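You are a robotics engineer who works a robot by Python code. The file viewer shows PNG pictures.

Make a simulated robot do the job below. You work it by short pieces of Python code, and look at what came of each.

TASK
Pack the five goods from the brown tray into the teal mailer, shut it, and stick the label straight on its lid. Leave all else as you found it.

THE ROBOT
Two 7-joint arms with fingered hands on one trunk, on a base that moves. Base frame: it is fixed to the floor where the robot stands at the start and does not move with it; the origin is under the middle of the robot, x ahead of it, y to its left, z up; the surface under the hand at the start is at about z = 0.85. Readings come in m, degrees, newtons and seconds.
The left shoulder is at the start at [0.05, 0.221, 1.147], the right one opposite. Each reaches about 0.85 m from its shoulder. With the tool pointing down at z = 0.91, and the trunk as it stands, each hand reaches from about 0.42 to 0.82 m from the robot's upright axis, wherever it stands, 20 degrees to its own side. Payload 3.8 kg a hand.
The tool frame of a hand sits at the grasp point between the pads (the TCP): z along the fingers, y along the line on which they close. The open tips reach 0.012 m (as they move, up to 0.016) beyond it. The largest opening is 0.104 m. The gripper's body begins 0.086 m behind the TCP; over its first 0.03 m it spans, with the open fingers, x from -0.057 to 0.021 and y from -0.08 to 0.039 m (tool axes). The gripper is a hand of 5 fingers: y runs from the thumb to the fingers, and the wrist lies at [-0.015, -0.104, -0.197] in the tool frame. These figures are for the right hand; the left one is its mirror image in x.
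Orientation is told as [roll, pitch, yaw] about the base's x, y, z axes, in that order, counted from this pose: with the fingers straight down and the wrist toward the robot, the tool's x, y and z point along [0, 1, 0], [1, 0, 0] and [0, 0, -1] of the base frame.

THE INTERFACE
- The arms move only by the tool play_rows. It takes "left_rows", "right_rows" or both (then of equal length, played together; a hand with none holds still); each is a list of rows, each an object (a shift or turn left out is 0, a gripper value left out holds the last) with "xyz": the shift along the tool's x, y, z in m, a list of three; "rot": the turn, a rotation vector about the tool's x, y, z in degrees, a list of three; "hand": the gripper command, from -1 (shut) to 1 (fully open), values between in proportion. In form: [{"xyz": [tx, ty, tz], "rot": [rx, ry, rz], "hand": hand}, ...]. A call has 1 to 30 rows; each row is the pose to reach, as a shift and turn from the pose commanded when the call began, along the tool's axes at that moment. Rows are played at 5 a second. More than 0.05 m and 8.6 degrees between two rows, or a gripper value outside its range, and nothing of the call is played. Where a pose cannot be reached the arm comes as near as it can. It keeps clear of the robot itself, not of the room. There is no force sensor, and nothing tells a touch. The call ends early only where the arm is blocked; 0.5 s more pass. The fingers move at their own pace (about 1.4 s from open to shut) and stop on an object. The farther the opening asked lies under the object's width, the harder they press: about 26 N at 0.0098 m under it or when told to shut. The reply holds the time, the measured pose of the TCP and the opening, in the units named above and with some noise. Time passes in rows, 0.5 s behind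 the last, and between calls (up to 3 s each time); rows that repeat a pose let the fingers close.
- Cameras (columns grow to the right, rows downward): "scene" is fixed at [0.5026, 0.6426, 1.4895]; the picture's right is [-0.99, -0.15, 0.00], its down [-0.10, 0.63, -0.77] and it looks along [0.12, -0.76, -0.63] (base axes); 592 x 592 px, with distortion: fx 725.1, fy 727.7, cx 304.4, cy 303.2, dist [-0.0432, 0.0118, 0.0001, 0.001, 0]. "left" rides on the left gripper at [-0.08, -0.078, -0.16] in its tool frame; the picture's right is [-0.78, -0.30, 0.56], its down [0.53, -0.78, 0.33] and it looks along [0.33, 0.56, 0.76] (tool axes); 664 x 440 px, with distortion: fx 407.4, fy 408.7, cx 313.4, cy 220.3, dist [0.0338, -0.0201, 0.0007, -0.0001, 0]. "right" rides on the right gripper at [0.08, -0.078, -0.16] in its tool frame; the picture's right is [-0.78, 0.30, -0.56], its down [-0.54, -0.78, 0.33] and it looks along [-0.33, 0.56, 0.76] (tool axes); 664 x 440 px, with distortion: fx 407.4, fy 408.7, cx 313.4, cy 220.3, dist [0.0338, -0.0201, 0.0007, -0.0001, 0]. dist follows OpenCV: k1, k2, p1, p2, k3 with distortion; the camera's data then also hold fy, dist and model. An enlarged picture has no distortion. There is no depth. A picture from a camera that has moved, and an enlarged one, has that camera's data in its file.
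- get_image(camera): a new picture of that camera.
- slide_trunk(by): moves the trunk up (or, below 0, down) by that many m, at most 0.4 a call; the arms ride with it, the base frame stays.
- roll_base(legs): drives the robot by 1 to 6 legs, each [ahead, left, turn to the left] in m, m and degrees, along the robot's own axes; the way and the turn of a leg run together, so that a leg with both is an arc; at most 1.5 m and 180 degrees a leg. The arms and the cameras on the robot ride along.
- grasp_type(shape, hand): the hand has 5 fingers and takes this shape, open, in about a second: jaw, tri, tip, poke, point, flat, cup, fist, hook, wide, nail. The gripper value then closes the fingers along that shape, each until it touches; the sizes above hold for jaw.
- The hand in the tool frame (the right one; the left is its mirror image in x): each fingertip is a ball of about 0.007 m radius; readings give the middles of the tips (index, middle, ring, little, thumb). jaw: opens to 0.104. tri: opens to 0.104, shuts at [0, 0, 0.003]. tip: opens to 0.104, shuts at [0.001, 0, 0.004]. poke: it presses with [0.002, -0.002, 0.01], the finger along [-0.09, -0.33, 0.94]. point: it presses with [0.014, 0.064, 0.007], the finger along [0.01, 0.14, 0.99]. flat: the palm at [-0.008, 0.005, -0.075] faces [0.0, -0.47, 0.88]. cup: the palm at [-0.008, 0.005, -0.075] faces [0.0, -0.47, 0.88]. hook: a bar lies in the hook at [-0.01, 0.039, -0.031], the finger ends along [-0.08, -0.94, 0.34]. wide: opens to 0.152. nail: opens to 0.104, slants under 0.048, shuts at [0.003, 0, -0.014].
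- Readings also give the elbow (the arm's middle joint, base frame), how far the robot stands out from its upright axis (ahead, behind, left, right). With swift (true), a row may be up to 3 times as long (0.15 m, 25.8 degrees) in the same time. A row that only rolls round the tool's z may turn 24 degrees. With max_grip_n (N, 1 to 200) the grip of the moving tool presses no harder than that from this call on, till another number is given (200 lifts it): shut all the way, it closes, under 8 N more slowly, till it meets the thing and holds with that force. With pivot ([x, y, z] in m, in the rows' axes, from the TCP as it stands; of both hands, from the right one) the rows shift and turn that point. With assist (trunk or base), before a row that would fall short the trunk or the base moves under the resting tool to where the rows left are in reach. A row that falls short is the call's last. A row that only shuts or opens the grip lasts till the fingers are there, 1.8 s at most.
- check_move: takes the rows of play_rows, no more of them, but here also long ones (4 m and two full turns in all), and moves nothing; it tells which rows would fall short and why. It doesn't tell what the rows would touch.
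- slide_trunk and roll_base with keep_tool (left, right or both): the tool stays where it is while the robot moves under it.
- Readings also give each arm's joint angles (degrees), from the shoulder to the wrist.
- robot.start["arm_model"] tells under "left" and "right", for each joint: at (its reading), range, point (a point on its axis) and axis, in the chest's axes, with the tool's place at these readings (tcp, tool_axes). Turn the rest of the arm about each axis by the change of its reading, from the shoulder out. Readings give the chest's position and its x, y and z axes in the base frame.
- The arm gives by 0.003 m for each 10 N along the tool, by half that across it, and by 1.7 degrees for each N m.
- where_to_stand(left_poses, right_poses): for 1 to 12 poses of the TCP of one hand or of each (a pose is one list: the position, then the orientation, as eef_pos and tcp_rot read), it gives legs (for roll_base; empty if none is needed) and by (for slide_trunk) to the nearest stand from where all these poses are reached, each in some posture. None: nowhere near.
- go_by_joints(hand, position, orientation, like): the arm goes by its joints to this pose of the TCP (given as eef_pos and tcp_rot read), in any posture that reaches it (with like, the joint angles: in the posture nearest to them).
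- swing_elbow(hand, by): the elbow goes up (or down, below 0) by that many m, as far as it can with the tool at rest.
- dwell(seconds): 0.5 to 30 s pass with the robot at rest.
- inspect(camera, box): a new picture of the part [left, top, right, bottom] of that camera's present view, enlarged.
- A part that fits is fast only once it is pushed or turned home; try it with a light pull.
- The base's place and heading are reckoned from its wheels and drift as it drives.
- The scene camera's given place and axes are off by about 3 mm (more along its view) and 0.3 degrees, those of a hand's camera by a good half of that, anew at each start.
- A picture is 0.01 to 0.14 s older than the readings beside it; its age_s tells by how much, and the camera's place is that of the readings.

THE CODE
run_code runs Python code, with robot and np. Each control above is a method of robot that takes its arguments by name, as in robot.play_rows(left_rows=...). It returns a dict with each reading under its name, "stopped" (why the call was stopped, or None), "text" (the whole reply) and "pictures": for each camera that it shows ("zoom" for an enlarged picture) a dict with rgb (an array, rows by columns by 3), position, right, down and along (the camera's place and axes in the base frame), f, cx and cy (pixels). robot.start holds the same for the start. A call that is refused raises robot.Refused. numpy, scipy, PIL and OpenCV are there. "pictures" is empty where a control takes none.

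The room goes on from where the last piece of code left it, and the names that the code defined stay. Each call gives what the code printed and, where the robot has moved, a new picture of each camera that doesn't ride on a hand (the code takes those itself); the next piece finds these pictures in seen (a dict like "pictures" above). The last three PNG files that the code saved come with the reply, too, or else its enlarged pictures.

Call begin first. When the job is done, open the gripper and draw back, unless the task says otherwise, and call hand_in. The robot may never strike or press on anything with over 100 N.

Request:
begin()

```text
The code runs in /workdir/runs/start0.
clock: 0.0
left_eef_pos: [0.4409, 0.3323, 1.0179]
left_tcp_rot: [0.1, -0.1, 0.0]
left_width: 0.1035
left_shape: jaw
left_fingertips: [[-0.006, 0.0582, 0.0025], [0.0114, 0.0589, 0.0044], [0.0284, 0.0594, 0.0002], [0.0427, 0.057, -0.0191], [0.0004, -0.0587, 0.0017]]
left_joint angles: [18.3, 63.1, 13.7, 129.6, 61.9, -93.7, 29.1]
left_elbow: [0.0995, 0.4852, 1.0285]
right_eef_pos: [0.5547, -0.1831, 1.0397]
right_tcp_rot: [0.0, 0.0, -0.1]
right_width: 0.1038
right_shape: jaw
right_fingertips: [[0.0062, 0.0577, 0.0038], [-0.0108, 0.0592, 0.0042], [-0.0282, 0.0591, 0.0001], [-0.0426, 0.0572, -0.0196], [-0.0003, -0.0583, 0.0018]]
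right_joint angles: [74.0, 45.0, -45.2, 108.7, -128.4, 96.0, -135.1]
right_elbow: [0.2605, -0.4111, 1.0734]
trunk travel left (down, up): [-0.225, 0.231]
robot x, y, heading: [-0.0018, 0.0015, -0.1]
stands out: [0.631, 0.316, 0.563, 0.492]
chest position: [0.0117, 0.0001, 1.1524]
chest axes: [[0.99, 0.0, -0.1411], [0.0, 1.0, 0.0], [0.1411, 0.0, 0.99]]
at 0 s; pictures: scene
```

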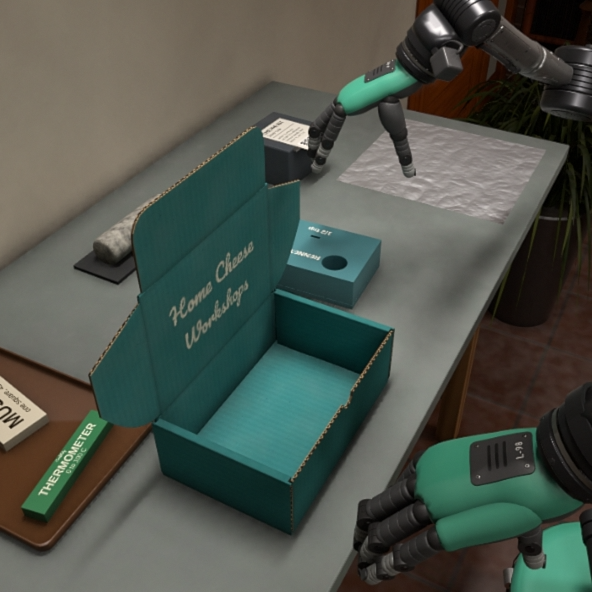

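```python
import numpy as np, json
from PIL import Image
print(robot.start.keys())
print(robot.start.get('text'))
print(json.dumps(robot.start['arm_model'],default=lambda o:np.array(o).tolist()))
for c in ['left','right']:
    r=robot.get_image(camera=c)
    p=r['pictures'][c]
    Image.fromarray(p['rgb']).save(f'{c}.png')
    print({k:v for k,v in p.items() if k!='rgb'})
p=robot.start['pictures']['scene']
print({k:v for k,v in p.items() if k!='rgb'})
```

```text
dict_keys(['stopped', 'text', 'clock', 'left_eef_pos', 'left_tcp_rot', 'left_width', 'left_shape', 'left_fingertips', 'left_joint angles', 'left_elbow', 'right_eef_pos', 'right_tcp_rot', 'right_width', 'right_shape', 'right_fingertips', 'right_joint angles', 'right_elbow', 'trunk travel left (down, up)', 'robot x, y, heading', 'stands out', 'chest position', 'chest axes', 'pictures', 'arm_model'])
clock: 0.0
left_eef_pos: [0.4409, 0.3323, 1.0179]
left_tcp_rot: [0.1, -0.1, 0.0]
left_width: 0.1035
left_shape: jaw
left_fingertips: [[-0.006, 0.0582, 0.0025], [0.0114, 0.0589, 0.0044], [0.0284, 0.0594, 0.0002], [0.0427, 0.057, -0.0191], [0.0004, -0.0587, 0.0017]]
left_joint angles: [18.3, 63.1, 13.7, 129.6, 61.9, -93.7, 29.1]
left_elbow: [0.0995, 0.4852, 1.0285]
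right_eef_pos: [0.5547, -0.1831, 1.0397]
right_tcp_rot: [0.0, 0.0, -0.1]
right_width: 0.1038
right_shape: jaw
right_fingertips: [[0.0062, 0.0577, 0.0038], [-0.0108, 0.0592, 0.0042], [-0.0282, 0.0591, 0.0001], [-0.0426, 0.0572, -0.0196], [-0.0003, -0.0583, 0.0018]]
right_joint angles: [74.0, 45.0, -45.2, 108.7, -128.4, 96.0, -135.1]
right_elbow: [0.2605, -0.4111, 1.0734]
trunk travel left (down, up): [-0.225, 0.231]
robot x, y, heading: [-0.0018, 0.0015, -0.1]
stands out: [0.631, 0.316, 0.563, 0.492]
chest position: [0.0117, 0.0001, 1.1524]
chest axes: [[0.99, 0.0, -0.1411], [0.0, 1.0, 0.0], [0.1411, 0.0, 0.99]]
{"left": {"at": [18.3, 63.13, 13.73, 129.56, 61.92, -93.73, 29.1], "range": [[-66.0, 170.0], [-23.0, 147.0], [-147.0, 147.0], [2.0, 144.0], [-164.0, 164.0], [-115.0, 115.0], [-172.0, 172.0]], "point": [[0.0397, 0.152, 0.0002], [0.0397, 0.221, 0.0002], [0.0521, 0.2992, -0.0373], [0.1065, 0.4847, -0.1101], [0.1856, 0.4561, -0.0407], [0.3125, 0.3479, 0.1073], [0.3515, 0.3479, 0.0685]], "axis": [[0.0, -1.0, 0.0], [0.9493, 0.0, 0.3143], [-0.142, -0.8921, 0.429], [0.4976, -0.439, -0.7481], [-0.5693, 0.4855, -0.6635], [-0.3432, -0.8737, -0.3448], [-0.7085, -0.0002, 0.7057]], "slides": [false, false, false, false, false, false, false], "tcp": [0.4438, 0.3329, -0.0732], "tool_axes": [[0.0, 1.0, 0.0002], [0.99, 0.0, 0.1411], [0.1411, 0.0002, -0.99]]}, "right": {"at": [73.99, 44.97, -45.21, 108.66, -128.43, 96.03, -135.13], "range": [[-66.0, 170.0], [-23.0, 147.0], [-147.0, 147.0], [2.0, 144.0], [-164.0, 164.0], [-115.0, 115.0], [-172.0, 172.0]], "point": [[0.0397, -0.1521, 0.0002], [0.0397, -0.2212, 0.0002], [0.0993, -0.2831, -0.0169], [0.2583, -0.4127, -0.0408], [0.3282, -0.3541, 0.019], [0.4226, -0.1976, 0.1468], [0.4615, -0.1976, 0.108]], "axis": [[0.0, -1.0, 0.0], [-0.2755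, 0.0, -0.9613], [0.6801, -0.7068, -0.1949], [-0.2831, -0.4984, 0.8194], [0.4232, 0.7017, 0.5731], [-0.4983, 0.7086, -0.4996], [0.7081, 0.0001, -0.7061]], "slides": [false, false, false, false, false, false, false], "tcp": [0.5537, -0.1826, -0.0338], "tool_axes": [[-0.0002, 1.0, -0.0001], [0.9901, 0.0002, 0.1406], [0.1406, -0.0001, -0.9901]]}}
{'position': array([0.363 , 0.2519, 1.1774]), 'right': array([-0.2979, -0.7762, -0.5556]), 'down': array([-0.776 ,  0.536 , -0.3327]), 'along': array([ 0.5561,  0.3321, -0.762 ]), 'f': 407.4, 'cx': 313.4, 'cy': 220.3, 'fy': 408.7, 'dist': array([ 0.0338, -0.0201,  0.0007, -0.0001,  0.    ]), 'model': 'radial', 'age_s': 0.026}
{'position': array([ 0.4783, -0.1024,  1.2   ]), 'right': array([ 0.2963, -0.7753,  0.5578]), 'down': array([-0.7766, -0.5355, -0.3318]), 'along': array([ 0.556 , -0.3348, -0.7608]), 'f': 407.4, 'cx': 313.4, 'cy': 220.3, 'fy': 408.7, 'dist': array([ 0.0338, -0.0201,  0.0007, -0.0001,  0.    ]), 'model': 'radial', 'age_s': 0.049}
{'position': array([0.5026, 0.6426, 1.4895]), 'right': array([-0.9884, -0.1521,  0.    ]), 'down': array([-0.0965,  0.6272, -0.7728]), 'along': array([ 0.1175, -0.7638, -0.6346]), 'f': 725.1, 'cx': 304.4, 'cy': 303.2, 'fy': 727.7, 'dist': array([-0.0432,  0.0118,  0.0001,  0.001 ,  0.    ]), 'model': 'radial', 'age_s': 0.042}
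at 0 s; pictures: left.png, right.png
```

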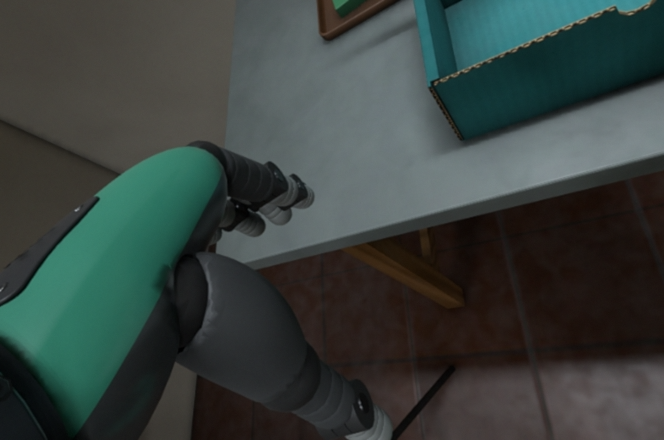

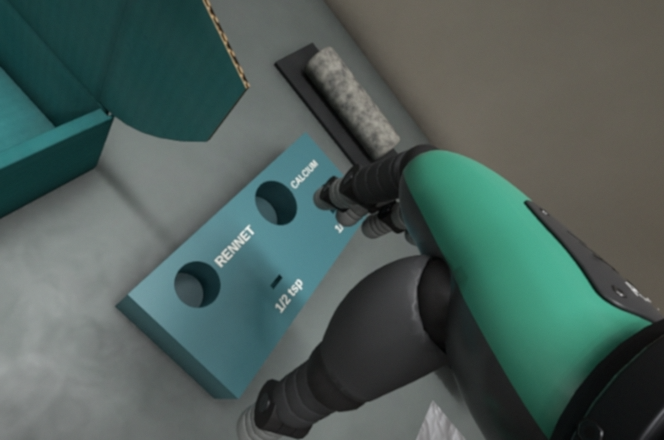

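```python
import cv2
from scipy.spatial.transform import Rotation as Rot
R0=np.array([[0,1,0],[1,0,0],[0,0,-1]],float).T
def rpy2R(r): return Rot.from_euler('xyz',r,degrees=True).as_matrix()@R0
def R2rpy(R): return Rot.from_matrix(R@R0.T).as_euler('xyz',degrees=True)
def Kof(p): return np.array([[p['f'],0,p['cx']],[0,p.get('fy',p['f']),p['cy']],[0,0,1.]])
def Dof(p): return np.array(p['dist'],float) if p.get('dist') is not None else np.zeros(5)
def Rc(p):
    M=np.array([p['right'],p['down'],p['along']],float).T
    u,s,vt=np.linalg.svd(M); return u@vt
def ray(p,uv):
    n=cv2.undistortPoints(np.array([[uv]],float),Kof(p),Dof(p))[0,0]
    d=Rc(p)@np.array([n[0],n[1],1.]); return np.array(p['position'],float),d/np.linalg.norm(d)
def onz(p,uv,z):
    o,d=ray(p,uv); return o+d*(z-o[2])/d[2]
def onplane(p,uv,p0,n):
    o,d=ray(p,uv); return o+d*(np.dot(np.array(p0)-o,n))/np.dot(d,n)
def proj(p,P):
    P=np.atleast_2d(np.array(P,float)); Q=(P-p['position'])@Rc(p)
    uv,_=cv2.projectPoints(Q,np.zeros(3),np.zeros(3),Kof(p),Dof(p)); return uv[:,0]
def tri(*obs):
    A=np.zeros((3,3));b=np.zeros(3);rs=[]
    for p,uv in obs:
        o,d=ray(p,uv);M=np.eye(3)-np.outer(d,d);A+=M;b+=M@o;rs.append((o,M))
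    X=np.linalg.solve(A,b)
    return X,[round(float(np.linalg.norm(M@(X-o))),4) for o,M in rs]
np.set_printoptions(precision=4,suppress=True,linewidth=160)
PIC={}
def snap(cam,name=None,save=True,scale=1):
    r=robot.get_image(camera=cam); p=r['pictures'][cam]
    if name: PIC[name]=p
    if save:
        im=Image.fromarray(p['rgb'])
        if scale!=1: im=im.resize((int(im.width*scale),int(im.height*scale)),Image.LANCZOS)
        im.save(f'{name or cam}.png')
    return p
def zoom(cam,box,name):
    r=robot.inspect(camera=cam,box=list(box)); p=r['pictures']['zoom']; PIC[name]=p
    Image.fromarray(p['rgb']).save(f'{name}.png'); return p
PIC['s0']=robot.start['pictures']['scene']
snap('left','l0',False);snap('right','r0',False)
z=zoom('scene',[60,110,420,560],'z1'); print({k:v for k,v in z.items() if k!='rgb'},z['rgb'].shape)
zoom('scene',[230,80,350,200],'z2')
zoom('scene',[0,330,200,560],'z3')
```

```text
{'position': array([0.5026, 0.6426, 1.4895]), 'right': array([-0.9884, -0.1521,  0.    ]), 'down': array([-0.0965,  0.6272, -0.7728]), 'along': array([ 0.1175, -0.7638, -0.6346]), 'f': 948.2, 'cx': 381.6, 'cy': 253.8, 'age_s': 0.042} (592, 592, 3)
at 0 s; pictures: z1.png, z2.png, z3.png
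```

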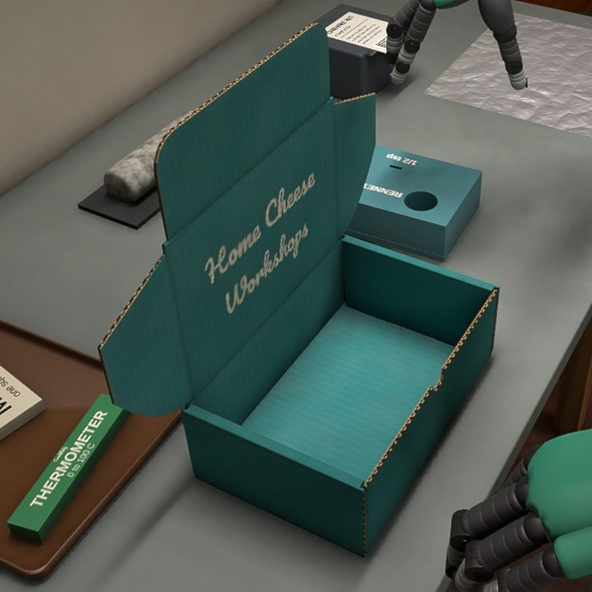

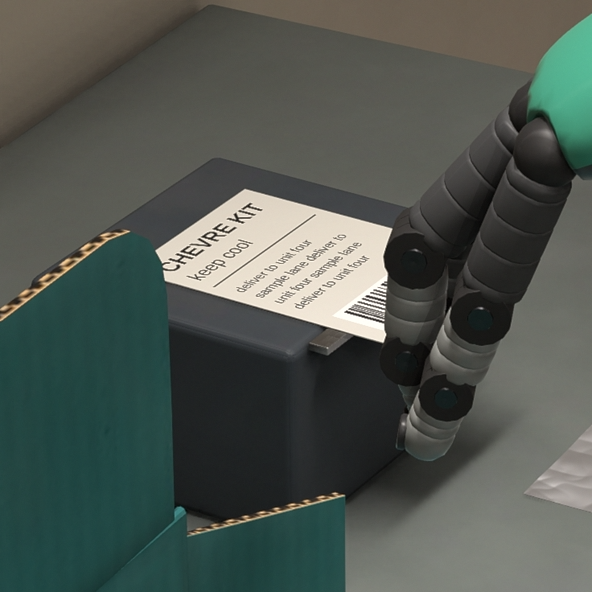

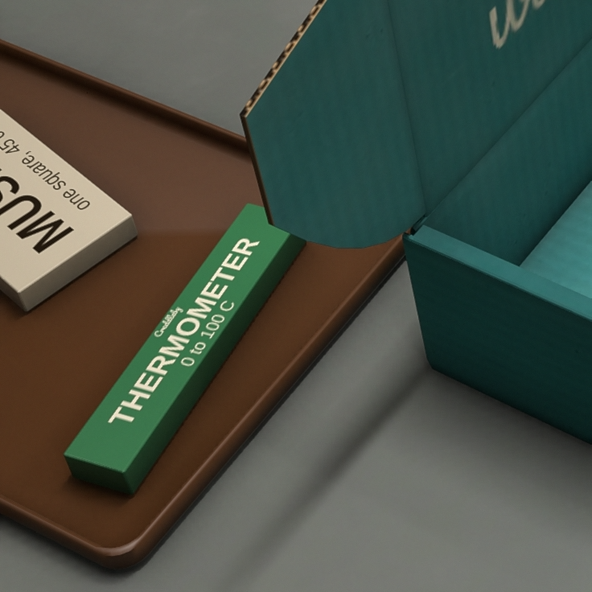

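```python
z1=PIC['z1'];s0=PIC['s0']
for n,uv in dict(near=(365,556),left=(194,476),right=(490,358),infar=(345,305),ins=(444,261),ins2=(477,207)).items(): print(n,onz(z1,uv,0.85))
for n,uv in dict(t1=(570,147),t2=(272,82),t3=(333,592),t4=(0,268),tray=(45,548),tray2=(0,350),pap1=(338,180),pap2=(503,223),pap3=(545,150),therm=(42,521),mus=(8,451),slate=(119,283),slate2=(73,267)).items(): print(n,onz(s0,uv,0.85))
l0=PIC['l0'];r0=PIC['r0']
print(tri((z1,(365,556)),(l0,(463,139))))
print(tri((z1,(365,488)),(l0,(431,86))))
print(tri((z1,(345,237)),(r0,(108,112))))
print(tri((z1,(374,95)),(r0,(248,88))))
```

```text
near [0.5781 0.2352 0.85  ]
left [0.7303 0.1826 0.85  ]
right [0.4972 0.0095 0.85  ]
infar [ 0.6449 -0.042   0.85  ]
ins [ 0.5543 -0.1253  0.85  ]
ins2 [ 0.5271 -0.2259  0.85  ]
t1 [ 0.1936 -0.6642  0.85  ]
t2 [ 0.8096 -0.8787  0.85  ]
t3 [0.5296 0.2906 0.85  ]
t4 [ 1.082  -0.1395  0.85  ]
tray [0.8178 0.2894 0.85  ]
tray2 [0.9975 0.0274 0.85  ]
pap1 [ 0.6144 -0.4713  0.85  ]
pap2 [ 0.3357 -0.3763  0.85  ]
pap3 [ 0.2422 -0.6439  0.85  ]
therm [0.8339 0.2606 0.85  ]
mus [0.9105 0.181  0.85  ]
slate [ 0.8925 -0.1317  0.85  ]
slate2 [ 0.9742 -0.1583  0.85  ]
(array([0.58  , 0.2324, 0.8492]), [0.0025, 0.0025])
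(array([0.5782, 0.2331, 0.9341]), [0.0015, 0.0015])
(array([ 0.6461, -0.048 ,  0.9339]), [0.0028, 0.0028])
(array([ 0.6263, -0.1094,  1.053 ]), [0.0016, 0.0016])
at 0 s; pictures: none, as the robot has not moved
```

```python
ST=dict(robot.start)
def upd(r):
    for k,v in r.items():
        if k not in('pictures','text'): ST[k]=v
    if r.get('stopped'): print('STOPPED:',r['stopped'])
    return r
def pose(h): return np.array(ST[h+'_eef_pos'],float), rpy2R(ST[h+'_tcp_rot'])
def show(h=None):
    for hh in ([h] if h else ['left','right']):
        print(hh,ST[hh+'_eef_pos'],ST[hh+'_tcp_rot'],'w',ST[hh+'_width'],'j',ST[hh+'_joint angles'],'el',ST[hh+'_elbow'])
    print('t',ST['clock'],'base',ST['robot x, y, heading'],'trunk',ST['trunk travel left (down, up)'])
def asR(R): 
    R=np.array(R,float); return rpy2R(R) if R.shape==(3,) else R
def interp(p0,Ra,p1,Rb,step=0.04,ang=7.5):
    rv=Rot.from_matrix(Ra.T@Rb).as_rotvec()
    n=max(1,int(np.ceil(max(np.linalg.norm(p1-p0)/step,np.degrees(np.linalg.norm(rv))/ang)-1e-9)))
    return [(p0+(p1-p0)*i/n,Ra@Rot.from_rotvec(rv*i/n).as_matrix()) for i in range(1,n+1)]
def torows(p0,Ra,poses,hand=None):
    rows=[]
    for q in poses:
        p,R=q[0],q[1]
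        row=dict(xyz=[float(x) for x in Ra.T@(p-p0)],rot=[float(x) for x in Rot.from_matrix(Ra.T@R).as_rotvec(degrees=True)])
        hv=q[2] if len(q)>2 and q[2] is not None else hand
        if hv is not None: row['hand']=float(hv)
        rows.append(row)
    return rows
def path(h,wps,step=0.04,ang=7.5,start=None):
    p,R=start or pose(h); out=[]
    for w in wps:
        p1=np.array(w[0],float); R1=R if w[1] is None else asR(w[1])
        out+=interp(p,R,p1,R1,step,ang); p,R=p1,R1
    return out
def play(h,poses,hand=None,start=None,**kw):
    p0,Ra=start or pose(h)
    for i in range(0,len(poses),30):
        ch=poses[i:i+30]
        r=upd(robot.play_rows(**{h+'_rows':torows(p0,Ra,ch,hand)},**kw))
        if r.get('stopped'): print(r['text']); return r
        p0,Ra=ch[-1][0],ch[-1][1]
    return r
def move(h,p,R=None,step=0.04,ang=7.5,hand=None,**kw):
    r=play(h,path(h,[(p,R)],step,ang),hand,**kw)
    q,Rq=pose(h); e=np.linalg.norm(q-np.array(p))
    if e>0.003: print('pos err',q-np.array(p))
    return r
def check(h,wps):
    p0,Ra=pose(h); R=Ra; ps=[]
    for w in wps:
        R=R if w[1] is None else asR(w[1]); ps.append((np.array(w[0],float),R))
    r=robot.check_move(**{h+'_rows':torows(p0,Ra,ps)}); print(r['text']); return r
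def grip(h,v,n=1,**kw):
    return upd(robot.play_rows(**{h+'_rows':[{'hand':float(v)}]*n},**kw))
r=check('left',[([0.45,0.38,1.2],[0,0,-10]),([0.58,0.42,1.25],[0,0,-30])])
print(r.keys())
```

```text
every row is in reach
left fingertips at the last pose, as now bent (base frame): [[0.627, 0.387, 1.246], [0.636, 0.401, 1.245], [0.646, 0.415, 1.249], [0.651, 0.43, 1.268], [0.529, 0.451, 1.247]]
dict_keys(['stopped', 'text', 'every row is in reach', 'left fingertips at the last pose, as now bent (base frame)', 'pictures'])
at 0 s; pictures: scene
```

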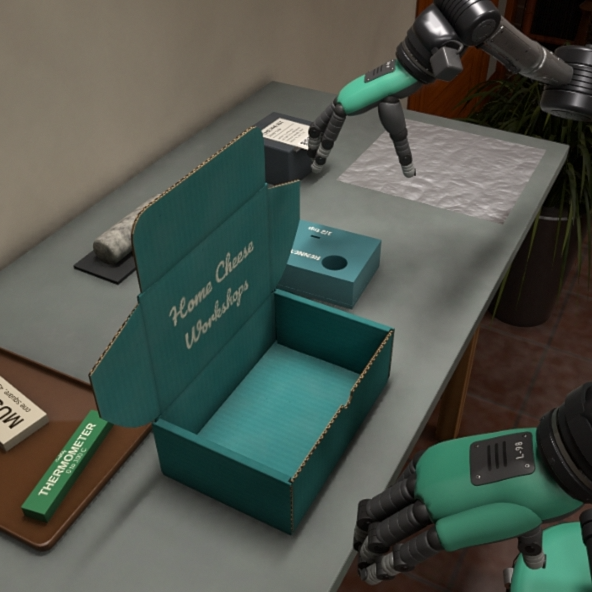

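```python
for uv in [(228,120),(236,0),(224,200),(250,268),(664,163)]: print(uv,onz(l0,uv,0.85))
for uv in [(196,380),(190,440)]: print(uv,onz(l0,uv,0.0))
play('left',path('left',[([0.45,0.36,1.2],[0,0,-10]),([0.58,0.36,1.25],[0,0,-30])]))
show('left')
snap('left','l1',scale=1.5)
```

```text
(228, 120) [0.8318 0.4625 0.85  ]
(236, 0) [1.0647 0.3828 0.85  ]
(224, 200) [0.7093 0.5015 0.85  ]
(250, 268) [0.5976 0.488  0.85  ]
(664, 163) [0.4763 0.1412 0.85  ]
(196, 380) [0.9105 1.4773 0.    ]
(190, 440) [0.7179 1.5471 0.    ]
left [0.5799, 0.3613, 1.2499] [-0.4, 0.2, -30.0] w 0.1038 j [108.2, 41.4, -37.5, 54.9, 71.8, -106.9, -19.5] el [0.2749, 0.4002, 1.2039]
t 2.4 base [-0.0018, 0.0014, -0.1] trunk [-0.225, 0.231]
at 2 s; pictures: scene, l1.png
```

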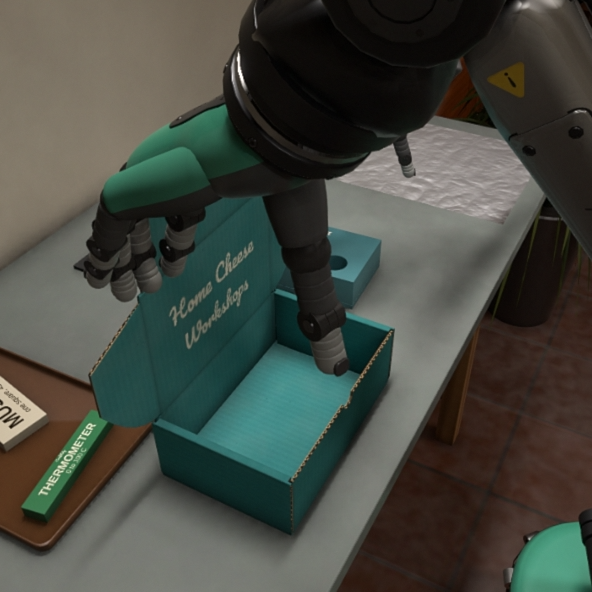

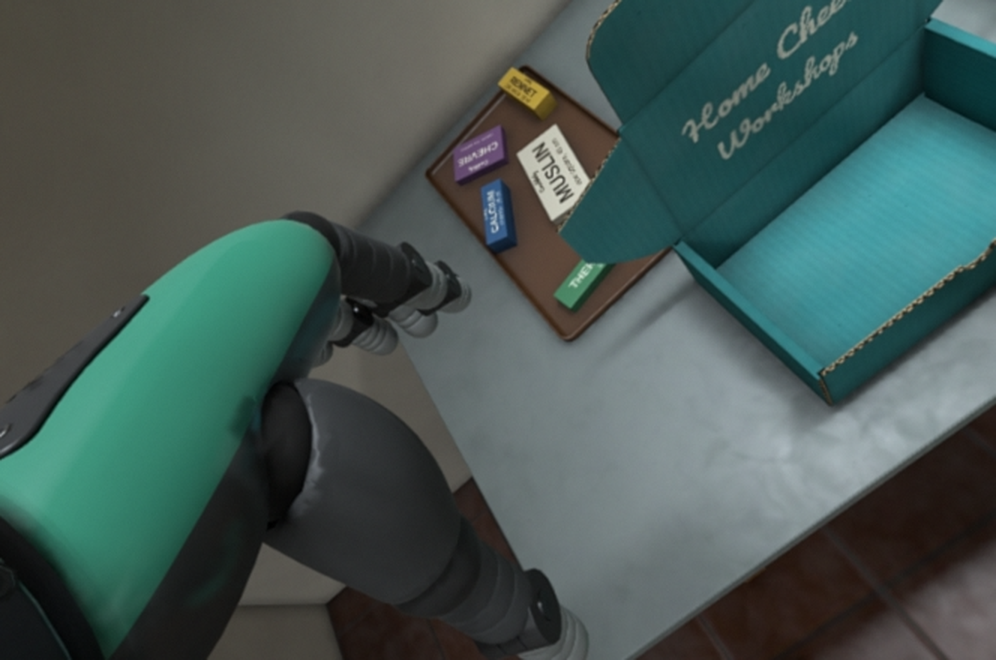

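```python
l1=PIC['l1']
z=zoom('left',[270,30,470,240],'l1z')
TH=np.radians(-19.5)
U=np.array([np.cos(TH),np.sin(TH),0]);V=np.array([-np.sin(TH),np.cos(TH),0])
def uv_(P): return np.array([P@U,P@V,P[2]])
for n,uv in dict(tr1=(568,340),tr2=(427,175),tr3=(524,65),ren=(527,90),che=(480,153),cal=(497,213),mus=(555,170),tl=(357,228),tl2=(520,560),tb=(570,0),te=(996,408),te2=(635,660)).items():
    P=onz(l1,np.array(uv)/1.5,0.86); print(n,P,uv_(P))
for n,uv in dict(w1=(470,480),w2=(330,602),w3=(240,604)).items():
    P=onz(l1,np.array(uv)/1.5,0.0); print(n,P,uv_(P))
print(z['rgb'].shape)
```

```text
tr1 [0.8136 0.2896 0.86  ] [0.6703 0.5445 0.86  ]
tr2 [1.1482 0.1849 0.86  ] [1.0206 0.5576 0.86  ]
tr3 [ 1.0954 -0.0005  0.86  ] [1.0328 0.3652 0.86  ]
ren [1.0653 0.0325 0.86  ] [0.9933 0.3862 0.86  ]
che [1.0792 0.1312 0.86  ] [0.9735 0.4839 0.86  ]
cal [0.996  0.1956 0.86  ] [0.8736 0.5169 0.86  ]
mus [0.9521 0.1215 0.86  ] [0.8569 0.4324 0.86  ]
tl [1.2212 0.297  0.86  ] [1.052  0.6876 0.86  ]
tl2 [0.7309 0.4954 0.86  ] [0.5236 0.711  0.86  ]
tb [ 1.0848 -0.1006  0.86  ] [1.0562 0.2673 0.86  ]
te [0.4915 0.1861 0.86  ] [0.4011 0.3395 0.86  ]
te2 [0.6008 0.4908 0.86  ] [0.4025 0.6632 0.86  ]
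w1 [1.3762 0.6893 0.    ] [1.0672 1.1091 0.    ]
w2 [1.566  1.2292 0.    ] [1.0659 1.6814 0.    ]
w3 [1.8741 1.4859 0.    ] [1.2706 2.0262 0.    ]
(441, 664, 3)
at 2 s; pictures: l1z.png
```

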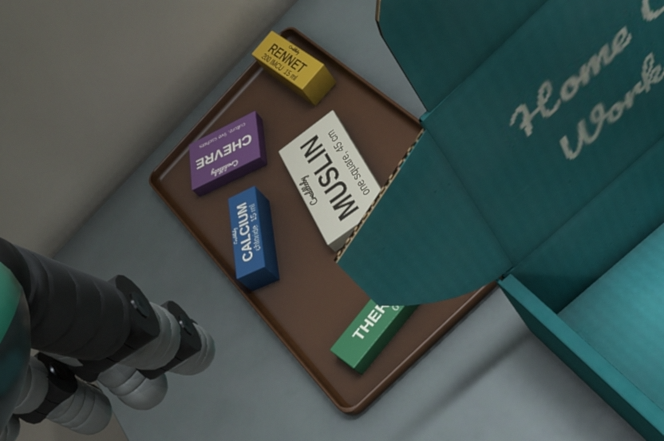

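```python
def W(u,v,z): return U*u+V*v+np.array([0,0,z])
for n,(p,uv) in dict(a=(s0,(450,443)),b=(l0,(460,305)),c=(l0,(428,255)),pot=(s0,(520,325))).items():
    P=onz(p,uv,0.0); print(n,P,uv_(P))
for yaw in [-19.5,20,-60]:
  for pit in [0,-20]:
    r=robot.where_to_stand(left_poses=[list(W(0.99,0.39,0.88))+[0,pit,yaw]])
    print(yaw,pit,r['text'])
snap('right','r1',scale=1.5)
```

```text
a [ 0.3125 -0.638   0.    ] [ 0.5075 -0.4971  0.    ]
b [0.6942 0.4402 0.    ] [0.5074 0.6467 0.    ]
c [0.8694 0.4506 0.    ] [0.6691 0.715  0.    ]
pot [ 0.0948 -1.1469  0.    ] [ 0.4722 -1.0495  0.    ]
-19.5 0 legs: [[0.3, 0.075, 0.0], [0.0, 0.0, -60.0]]
by: 0.0
-19.5 -20 legs: [[0.225, 0.0, 0.0], [0.0, 0.0, -30.0]]
by: -0.1
20 0 legs: [[0.3, 0.075, 0.0], [0.0, 0.0, -60.0]]
by: 0.0
20 -20 legs: [[0.225, -0.075, 0.0], [0.0, 0.0, -30.0]]
by: -0.1
-60 0 legs: [[0.3, 0.075, 0.0], [0.0, 0.0, -60.0]]
by: 0.0
-60 -20 legs: [[0.3, 0.075, 0.0], [0.0, 0.0, -60.0]]
by: 0.0
at 2 s; pictures: scene, r1.png
```

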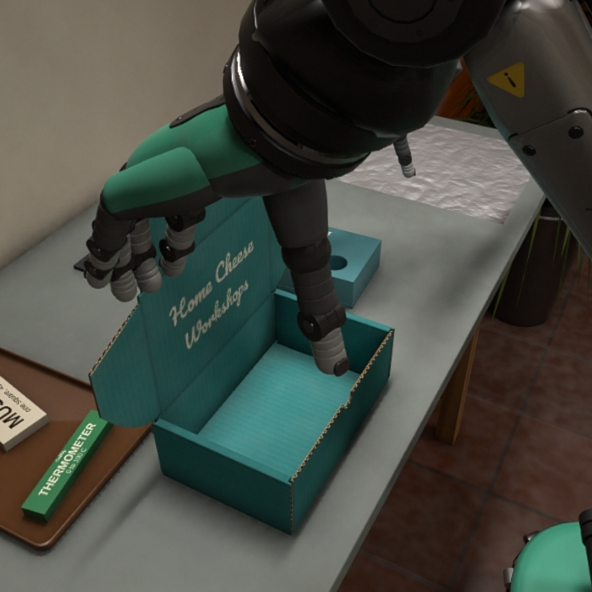

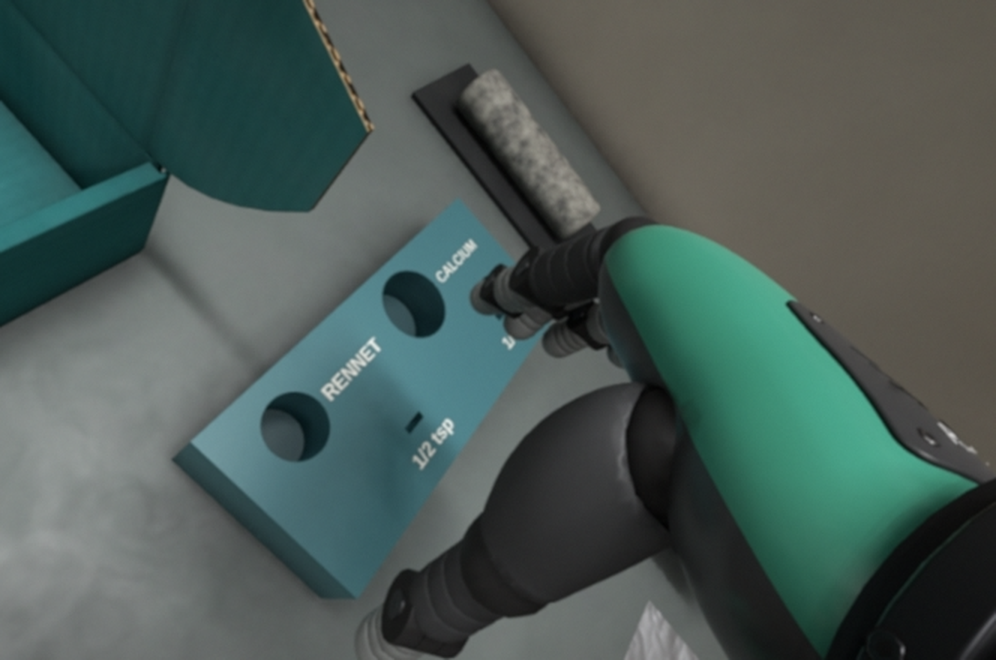

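```python
for uv in [(452,368),(395,440)]:
    P=onz(l0,uv,0.0); print(P,uv_(P))
check('left',[([0.42,0.30,1.2],[0,0,0]),([0.35,0.30,1.2],[0,0,40])])
play('left',path('left',[([0.42,0.30,1.2],[0,0,0]),([0.35,0.30,1.2],[0,0,40])]))
show('left')
snap('left','l2',scale=1.5)
```

```text
[0.5582 0.5406 0.    ] [0.3457 0.6959 0.    ]
[0.4572 0.7717 0.    ] [0.1733 0.8801 0.    ]
every row is in reach
left fingertips at the last pose, as now bent (base frame): [[0.398, 0.333, 1.195], [0.388, 0.346, 1.194], [0.378, 0.36, 1.198], [0.366, 0.369, 1.217], [0.305, 0.262, 1.195]]
left [0.3485, 0.3008, 1.1976] [-0.2, -0.4, 40.2] w 0.1038 j [164.0, 73.3, -107.3, 128.5, 94.1, -115.5, 84.8] el [0.1056, 0.4939, 1.2444]
t 5.1 base [-0.0019, 0.0015, -0.1] trunk [-0.225, 0.231]
at 5 s; pictures: scene, l2.png
```

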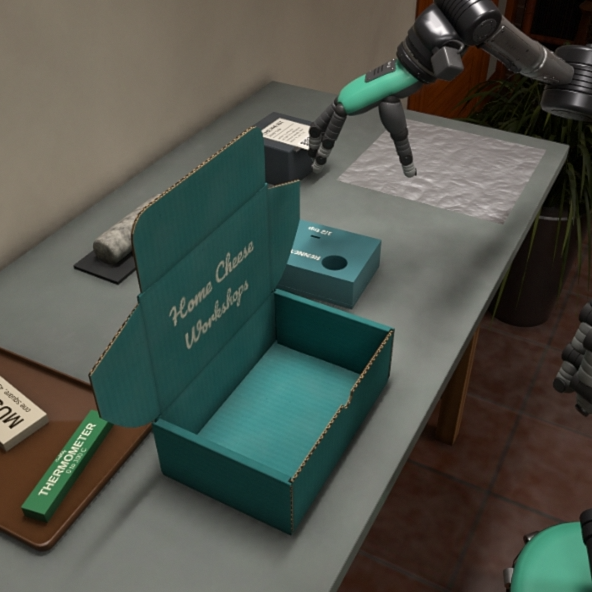

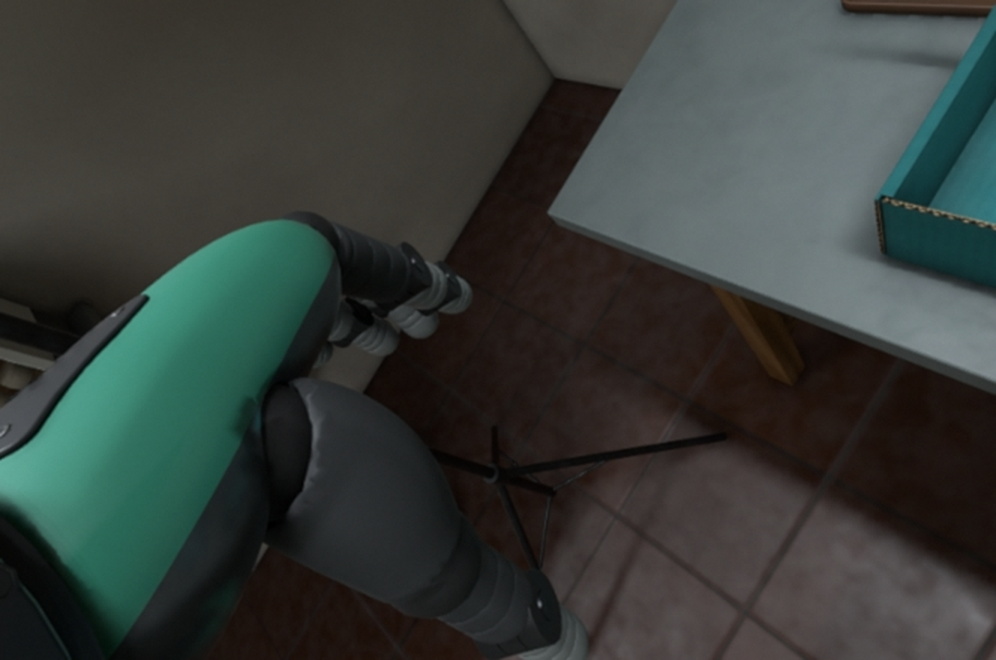

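```python
l2=PIC['l2']
for uv in [(725,437),(494,427),(535,570),(790,383),(556,78)]:
    P=onz(l2,np.array(uv)/1.5,0.0); print(P,uv_(P))
for z in [0.1,0.15,0.2,0.3,0.4,0.5]:
    print(z,uv_(onz(l2,np.array((553,493))/1.5,z)),uv_(onz(l2,np.array((494,474))/1.5,z)))
print(uv_(onz(l2,np.array((549,212))/1.5,0.85)))
move('left',[0.45,0.33,1.12],[0,0,0])
show('left')
check('right',[([0.5,-0.2,1.1],[0,0,0]),([0.38,-0.22,1.1],[0,45,30])])
check('right',[([0.5,-0.2,1.1],[0,0,0]),([0.38,-0.22,1.1],[0,35,60])])
```

```text
[0.5549 0.5416 0.    ] [0.3423 0.6958 0.    ]
[0.4626 1.1136 0.    ] [0.0644 1.2041 0.    ]
[0.1646 0.8955 0.    ] [-0.1437  0.899   0.    ]
[0.6897 0.4391 0.    ] [0.5036 0.6441 0.    ]
[1.5732 1.2438 0.    ] [1.0678 1.6976 0.    ]
0.1 [0.0408 0.9117 0.1   ] [-0.011   1.0666  0.1   ]
0.15 [0.0494 0.887  0.15  ] [-0.0003  1.0357  0.15  ]
0.2 [0.0581 0.8622 0.2   ] [0.0104 1.0048 0.2   ]
0.3 [0.0753 0.8127 0.3   ] [0.0318 0.943  0.3   ]
0.4 [0.0926 0.7633 0.4   ] [0.0532 0.8812 0.4   ]
0.5 [0.1099 0.7138 0.5   ] [0.0746 0.8195 0.5   ]
[0.4082 0.7169 0.85  ]
left [0.4516, 0.33, 1.1203] [0.3, 0.0, 0.0] w 0.1038 j [146.3, 84.0, -108.4, 119.6, 87.1, -83.2, 35.5] el [0.0946, 0.5113, 1.1816]
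t 7.0 base [-0.0018, 0.0015, -0.1] trunk [-0.225, 0.231]
every row is in reach
right fingertips at the last pose, as now bent (base frame): [[0.411, -0.196, 1.057], [0.419, -0.211, 1.055], [0.43, -0.224, 1.058], [0.448, -0.231, 1.073], [0.343, -0.243, 1.14]]
right hand would fall short: row 2 (row 2: joint 6, 7 at its end (1 is at the shoulder); short by 0.017 m and 11.0 degrees; another posture of the arm reaches the last pose; with assist the robot looks for a place from which the rows are in reach)
right fingertips at the last pose, as now bent (base frame): [[0.398, -0.178, 1.064], [0.412, -0.187, 1.063], [0.428, -0.193, 1.066], [0.446, -0.193, 1.083], [0.355, -0.264, 1.132]]
at 7 s; pictures: scene
```

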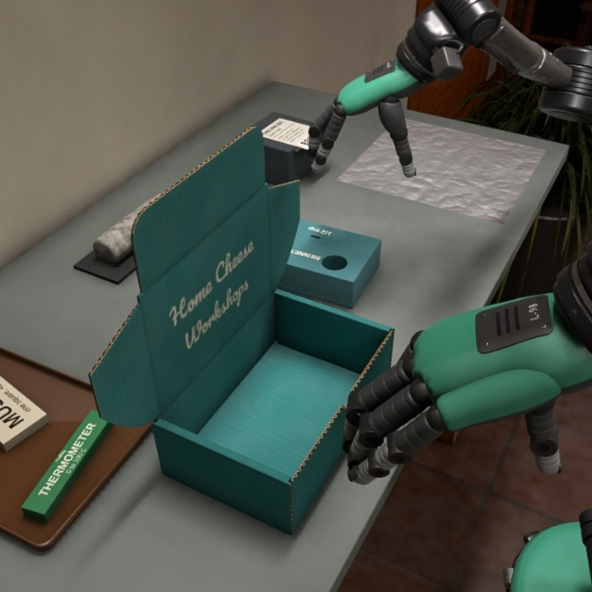

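```python
AM=robot.start['arm_model']
def fk_chest(h,q,full=False):
    m=AM[h]; T=np.eye(4); pts=[];axs=[]
    for i in range(7):
        a=np.array(m['axis'][i],float);a/=np.linalg.norm(a);p=np.array(m['point'][i],float)
        pts.append(T[:3,:3]@p+T[:3,3]);axs.append(T[:3,:3]@a)
        Ri=Rot.from_rotvec(a*np.radians(q[i]-m['at'][i])).as_matrix()
        Ti=np.eye(4);Ti[:3,:3]=Ri;Ti[:3,3]=p-Ri@p
        T=T@Ti
    P=T[:3,:3]@np.array(m['tcp'])+T[:3,3]; Rt=T[:3,:3]@np.array(m['tool_axes']).T
    return (P,Rt,np.array(pts),np.array(axs)) if full else (P,Rt)
def chest(): return np.array(ST['chest position']),np.array(ST['chest axes']).T
def fk(h,q,ch=None):
    c,Rch=ch or chest(); P,Rt,pts,axs=fk_chest(h,q,True)
    return c+Rch@P,Rch@Rt,c+pts@Rch.T
P,Rt,pts=fk('left',ST['left_joint angles']); print(P,R2rpy(Rt),pts)
play('right',path('right',[([0.5,-0.2,1.1],[0,0,0]),([0.38,-0.22,1.1],[0,45,30])]))
show('right')
snap('right','r2',scale=1.5)
```

```text
[0.4515 0.3297 1.1205] [0.3026 0.0585 0.1014] [[0.0511 0.1522 1.1444]
 [0.0511 0.2212 1.1444]
 [0.0572 0.3083 1.1511]
 [0.0971 0.5087 1.1814]
 [0.187  0.4722 1.2313]
 [0.3471 0.3435 1.3179]
 [0.3802 0.3438 1.274 ]]
right [0.3797, -0.2208, 1.0994] [-0.1, 45.1, 30.0] w 0.1038 j [114.2, 52.9, -81.1, 104.3, -71.1, 115.5, -154.0] el [0.2415, -0.4355, 1.2051]
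t 9.6 base [-0.0018, 0.0015, -0.1] trunk [-0.225, 0.231]
at 10 s; pictures: scene, r2.png
```

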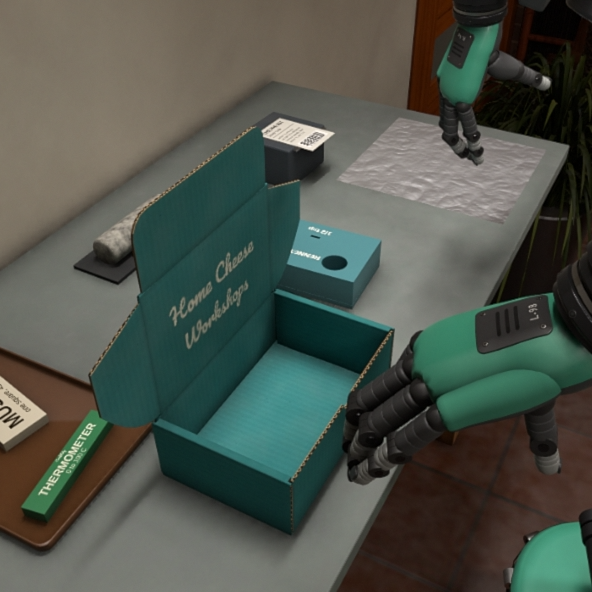

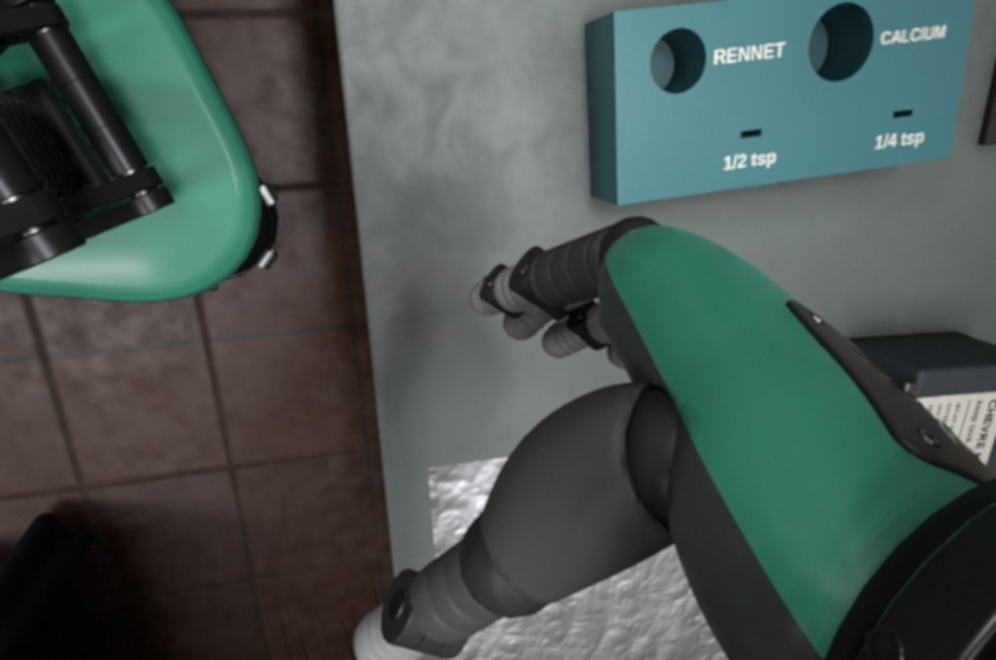

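```python
r2=PIC['r2']
for uv,z in [((277,225),0.08),((255,215),0.17),((200,295),0.15),((165,0),0.17),((172,197),0.25)]:
    P=onz(r2,np.array(uv)/1.5,z); print(P)
for tgt in [([0.36,-0.2,1.12],[-25,60,30]),([0.36,-0.25,1.1],[30,45,30]),([0.40,-0.25,1.1],[40,40,0])]:
    check('right',[tgt])
    R=rpy2R(tgt[1]); print(R@np.array([-0.33,0.56,0.76]))
```

```text
[ 0.1912 -0.2368  0.08  ]
[ 0.1816 -0.1989  0.17  ]
[ 0.0268 -0.2869  0.15  ]
[0.2165 0.1311 0.17  ]
[ 0.1002 -0.1219  0.25  ]
every row is in reach
right fingertips at the last pose, as now bent (base frame): [[0.379, -0.184, 1.068], [0.392, -0.195, 1.07], [0.407, -0.202, 1.075], [0.427, -0.197, 1.089], [0.334, -0.217, 1.171]]
[ 0.1406 -0.635  -0.7596]
every row is in reach
right fingertips at the last pose, as now bent (base frame): [[0.393, -0.224, 1.06], [0.395, -0.239, 1.052], [0.4, -0.255, 1.049], [0.415, -0.272, 1.057], [0.323, -0.271, 1.141]]
[-0.2083 -0.0115 -0.9781]
every row is in reach
right fingertips at the last pose, as now bent (base frame): [[0.446, -0.244, 1.064], [0.439, -0.256, 1.055], [0.434, -0.272, 1.049], [0.436, -0.295, 1.054], [0.354, -0.249, 1.137]]
[-0.0816  0.2357 -0.9684]
at 10 s; pictures: scene
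```

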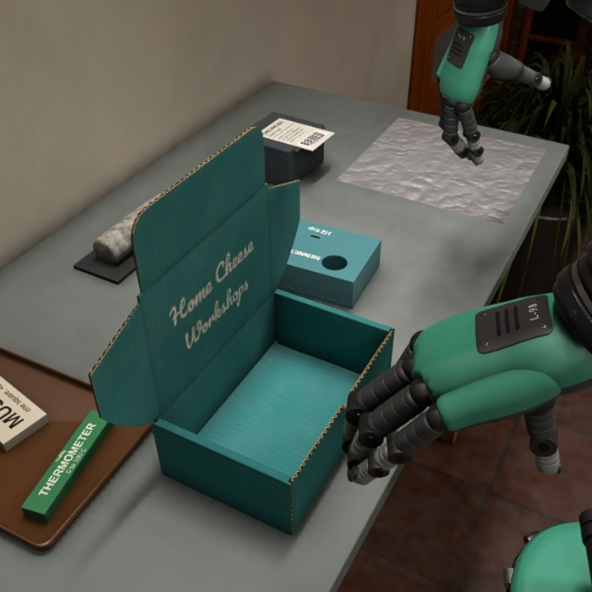

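```python
check('right',[([0.38,-0.22,1.1],[55,50,25])])
move('right',[0.38,-0.22,1.1],[50,50,25])
show('right')
snap('right','r3',scale=1.5)
```

```text
every row is in reach
right fingertips at the last pose, as now bent (base frame): [[0.414, -0.198, 1.058], [0.408, -0.211, 1.048], [0.405, -0.226, 1.041], [0.414, -0.249, 1.041], [0.344, -0.235, 1.145]]
right [0.3814, -0.2202, 1.0996] [50.2, 49.8, 25.2] w 0.1038 j [106.9, 70.0, -83.7, 98.1, -46.5, 99.0, -132.4] el [0.1745, -0.4846, 1.1739]
t 11.7 base [-0.0018, 0.0015, -0.1] trunk [-0.225, 0.231]
at 12 s; pictures: scene, r3.png
```

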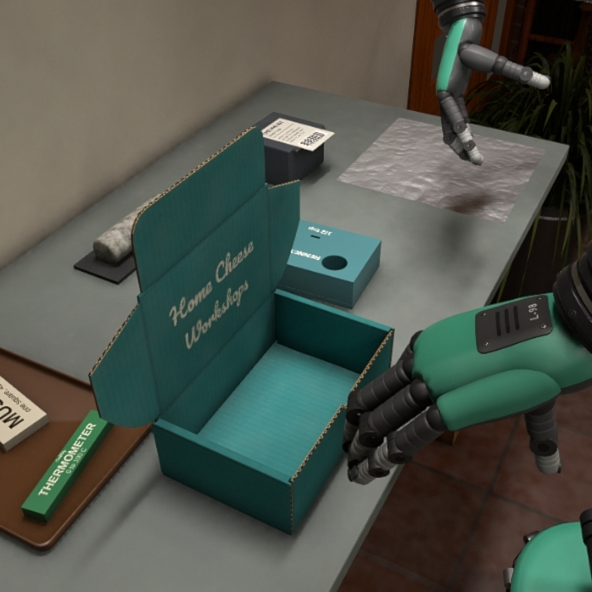

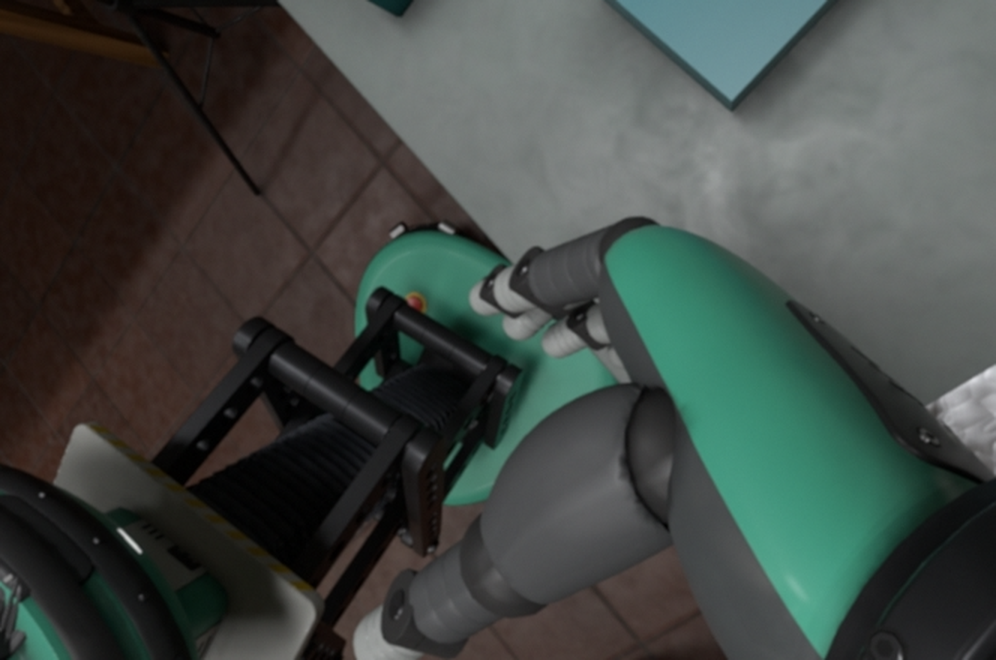

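```python
r3=PIC['r3']
for a,b in [((80,425),(322,600)),((255,320),(440,440)),((385,290),(520,372))]:
    for z in [0.2,0.3,0.5,0.6,0.7,0.8,0.85,0.9,0.95]:
        print(z,onz(r3,np.array(a)/1.5,z)[:2],onz(r3,np.array(b)/1.5,z)[:2])
    print()
print(uv_(onz(r3,np.array((258,193))/1.5,0)))
move('right',[0.45,-0.22,1.1],[0,0,0])
show()
```

```text
0.2 [-0.7456  0.9161] [-0.7097  0.0836]
0.3 [-0.6305  0.8063] [-0.598  0.052]
0.5 [-0.4003  0.5867] [-0.3746 -0.0113]
0.6 [-0.2853  0.4769] [-0.2629 -0.0429]
0.7 [-0.1702  0.3671] [-0.1512 -0.0746]
0.8 [-0.0551  0.2573] [-0.0394 -0.1062]
0.85 [0.0024 0.2024] [ 0.0164 -0.122 ]
0.9 [0.06   0.1475] [ 0.0723 -0.1378]
0.95 [0.1175 0.0926] [ 0.1281 -0.1537]

0.2 [-0.1727  0.4988] [-0.1698 -0.0047]
0.3 [-0.1114  0.4282] [-0.1088 -0.0281]
0.5 [0.0111 0.2869] [ 0.0133 -0.0747]
0.6 [0.0724 0.2163] [ 0.0743 -0.0981]
0.7 [0.1337 0.1457] [ 0.1353 -0.1214]
0.8 [0.195  0.0751] [ 0.1963 -0.1448]
0.85 [0.2257 0.0398] [ 0.2268 -0.1564]
0.9 [0.2563 0.0045] [ 0.2573 -0.1681]
0.95 [ 0.2869 -0.0309] [ 0.2878 -0.1798]

0.2 [0.0506 0.2331] [ 0.049  -0.0865]
0.3 [0.0909 0.1874] [ 0.0895 -0.1022]
0.5 [0.1716 0.0961] [ 0.1704 -0.1335]
0.6 [0.2119 0.0504] [ 0.2109 -0.1492]
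0.7 [0.2522 0.0047] [ 0.2514 -0.1648]
0.8 [ 0.2925 -0.0409] [ 0.2918 -0.1805]
0.85 [ 0.3127 -0.0638] [ 0.3121 -0.1883]
0.9 [ 0.3328 -0.0866] [ 0.3323 -0.1961]
0.95 [ 0.353  -0.1094] [ 0.3525 -0.204 ]

[-0.2316  0.7093  0.    ]
left [0.4518, 0.3302, 1.1202] [0.3, 0.0, 0.1] w 0.1038 j [145.0, 84.1, -108.0, 119.8, 86.6, -82.8, 35.7] el [0.0972, 0.5053, 1.1856]
right [0.4485, -0.2214, 1.101] [-0.2, -0.1, 0.0] w 0.1038 j [119.2, 71.5, -83.6, 127.2, -99.3, 86.1, -124.5] el [0.1588, -0.4916, 1.1932]
t 14.0 base [-0.0017, 0.0015, -0.1] trunk [-0.225, 0.231]
at 14 s; pictures: scene
```

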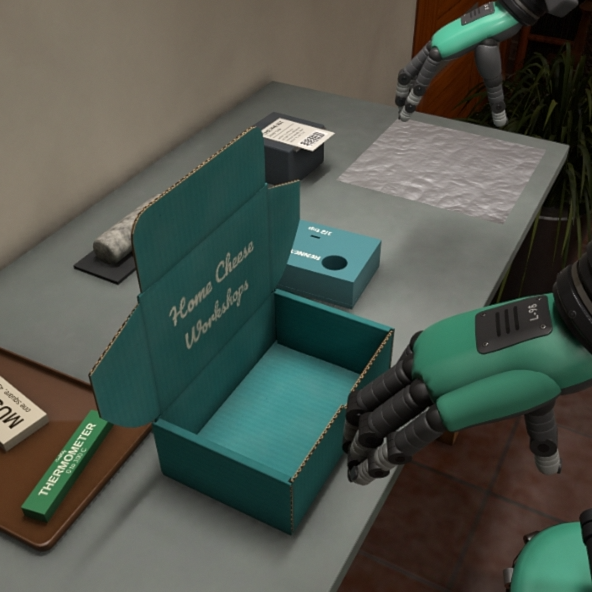

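```python
move('left',[0.36,0.33,1.15],[0,0,-25])
show('left')
snap('left','l3',scale=1.5)
snap('scene','s1',save=False)
zoom('scene',[240,430,350,540],'za')
zoom('scene',[250,260,410,420],'zb')
```

```text
left [0.3591, 0.3282, 1.1507] [0.0, -0.3, -25.4] w 0.1038 j [148.9, 97.0, -98.4, 124.9, 106.1, -90.4, 8.4] el [0.0497, 0.5147, 1.1406]
t 15.3 base [-0.0018, 0.0015, -0.1] trunk [-0.225, 0.231]
at 15 s; pictures: scene, l3.png, za.png, zb.png
```

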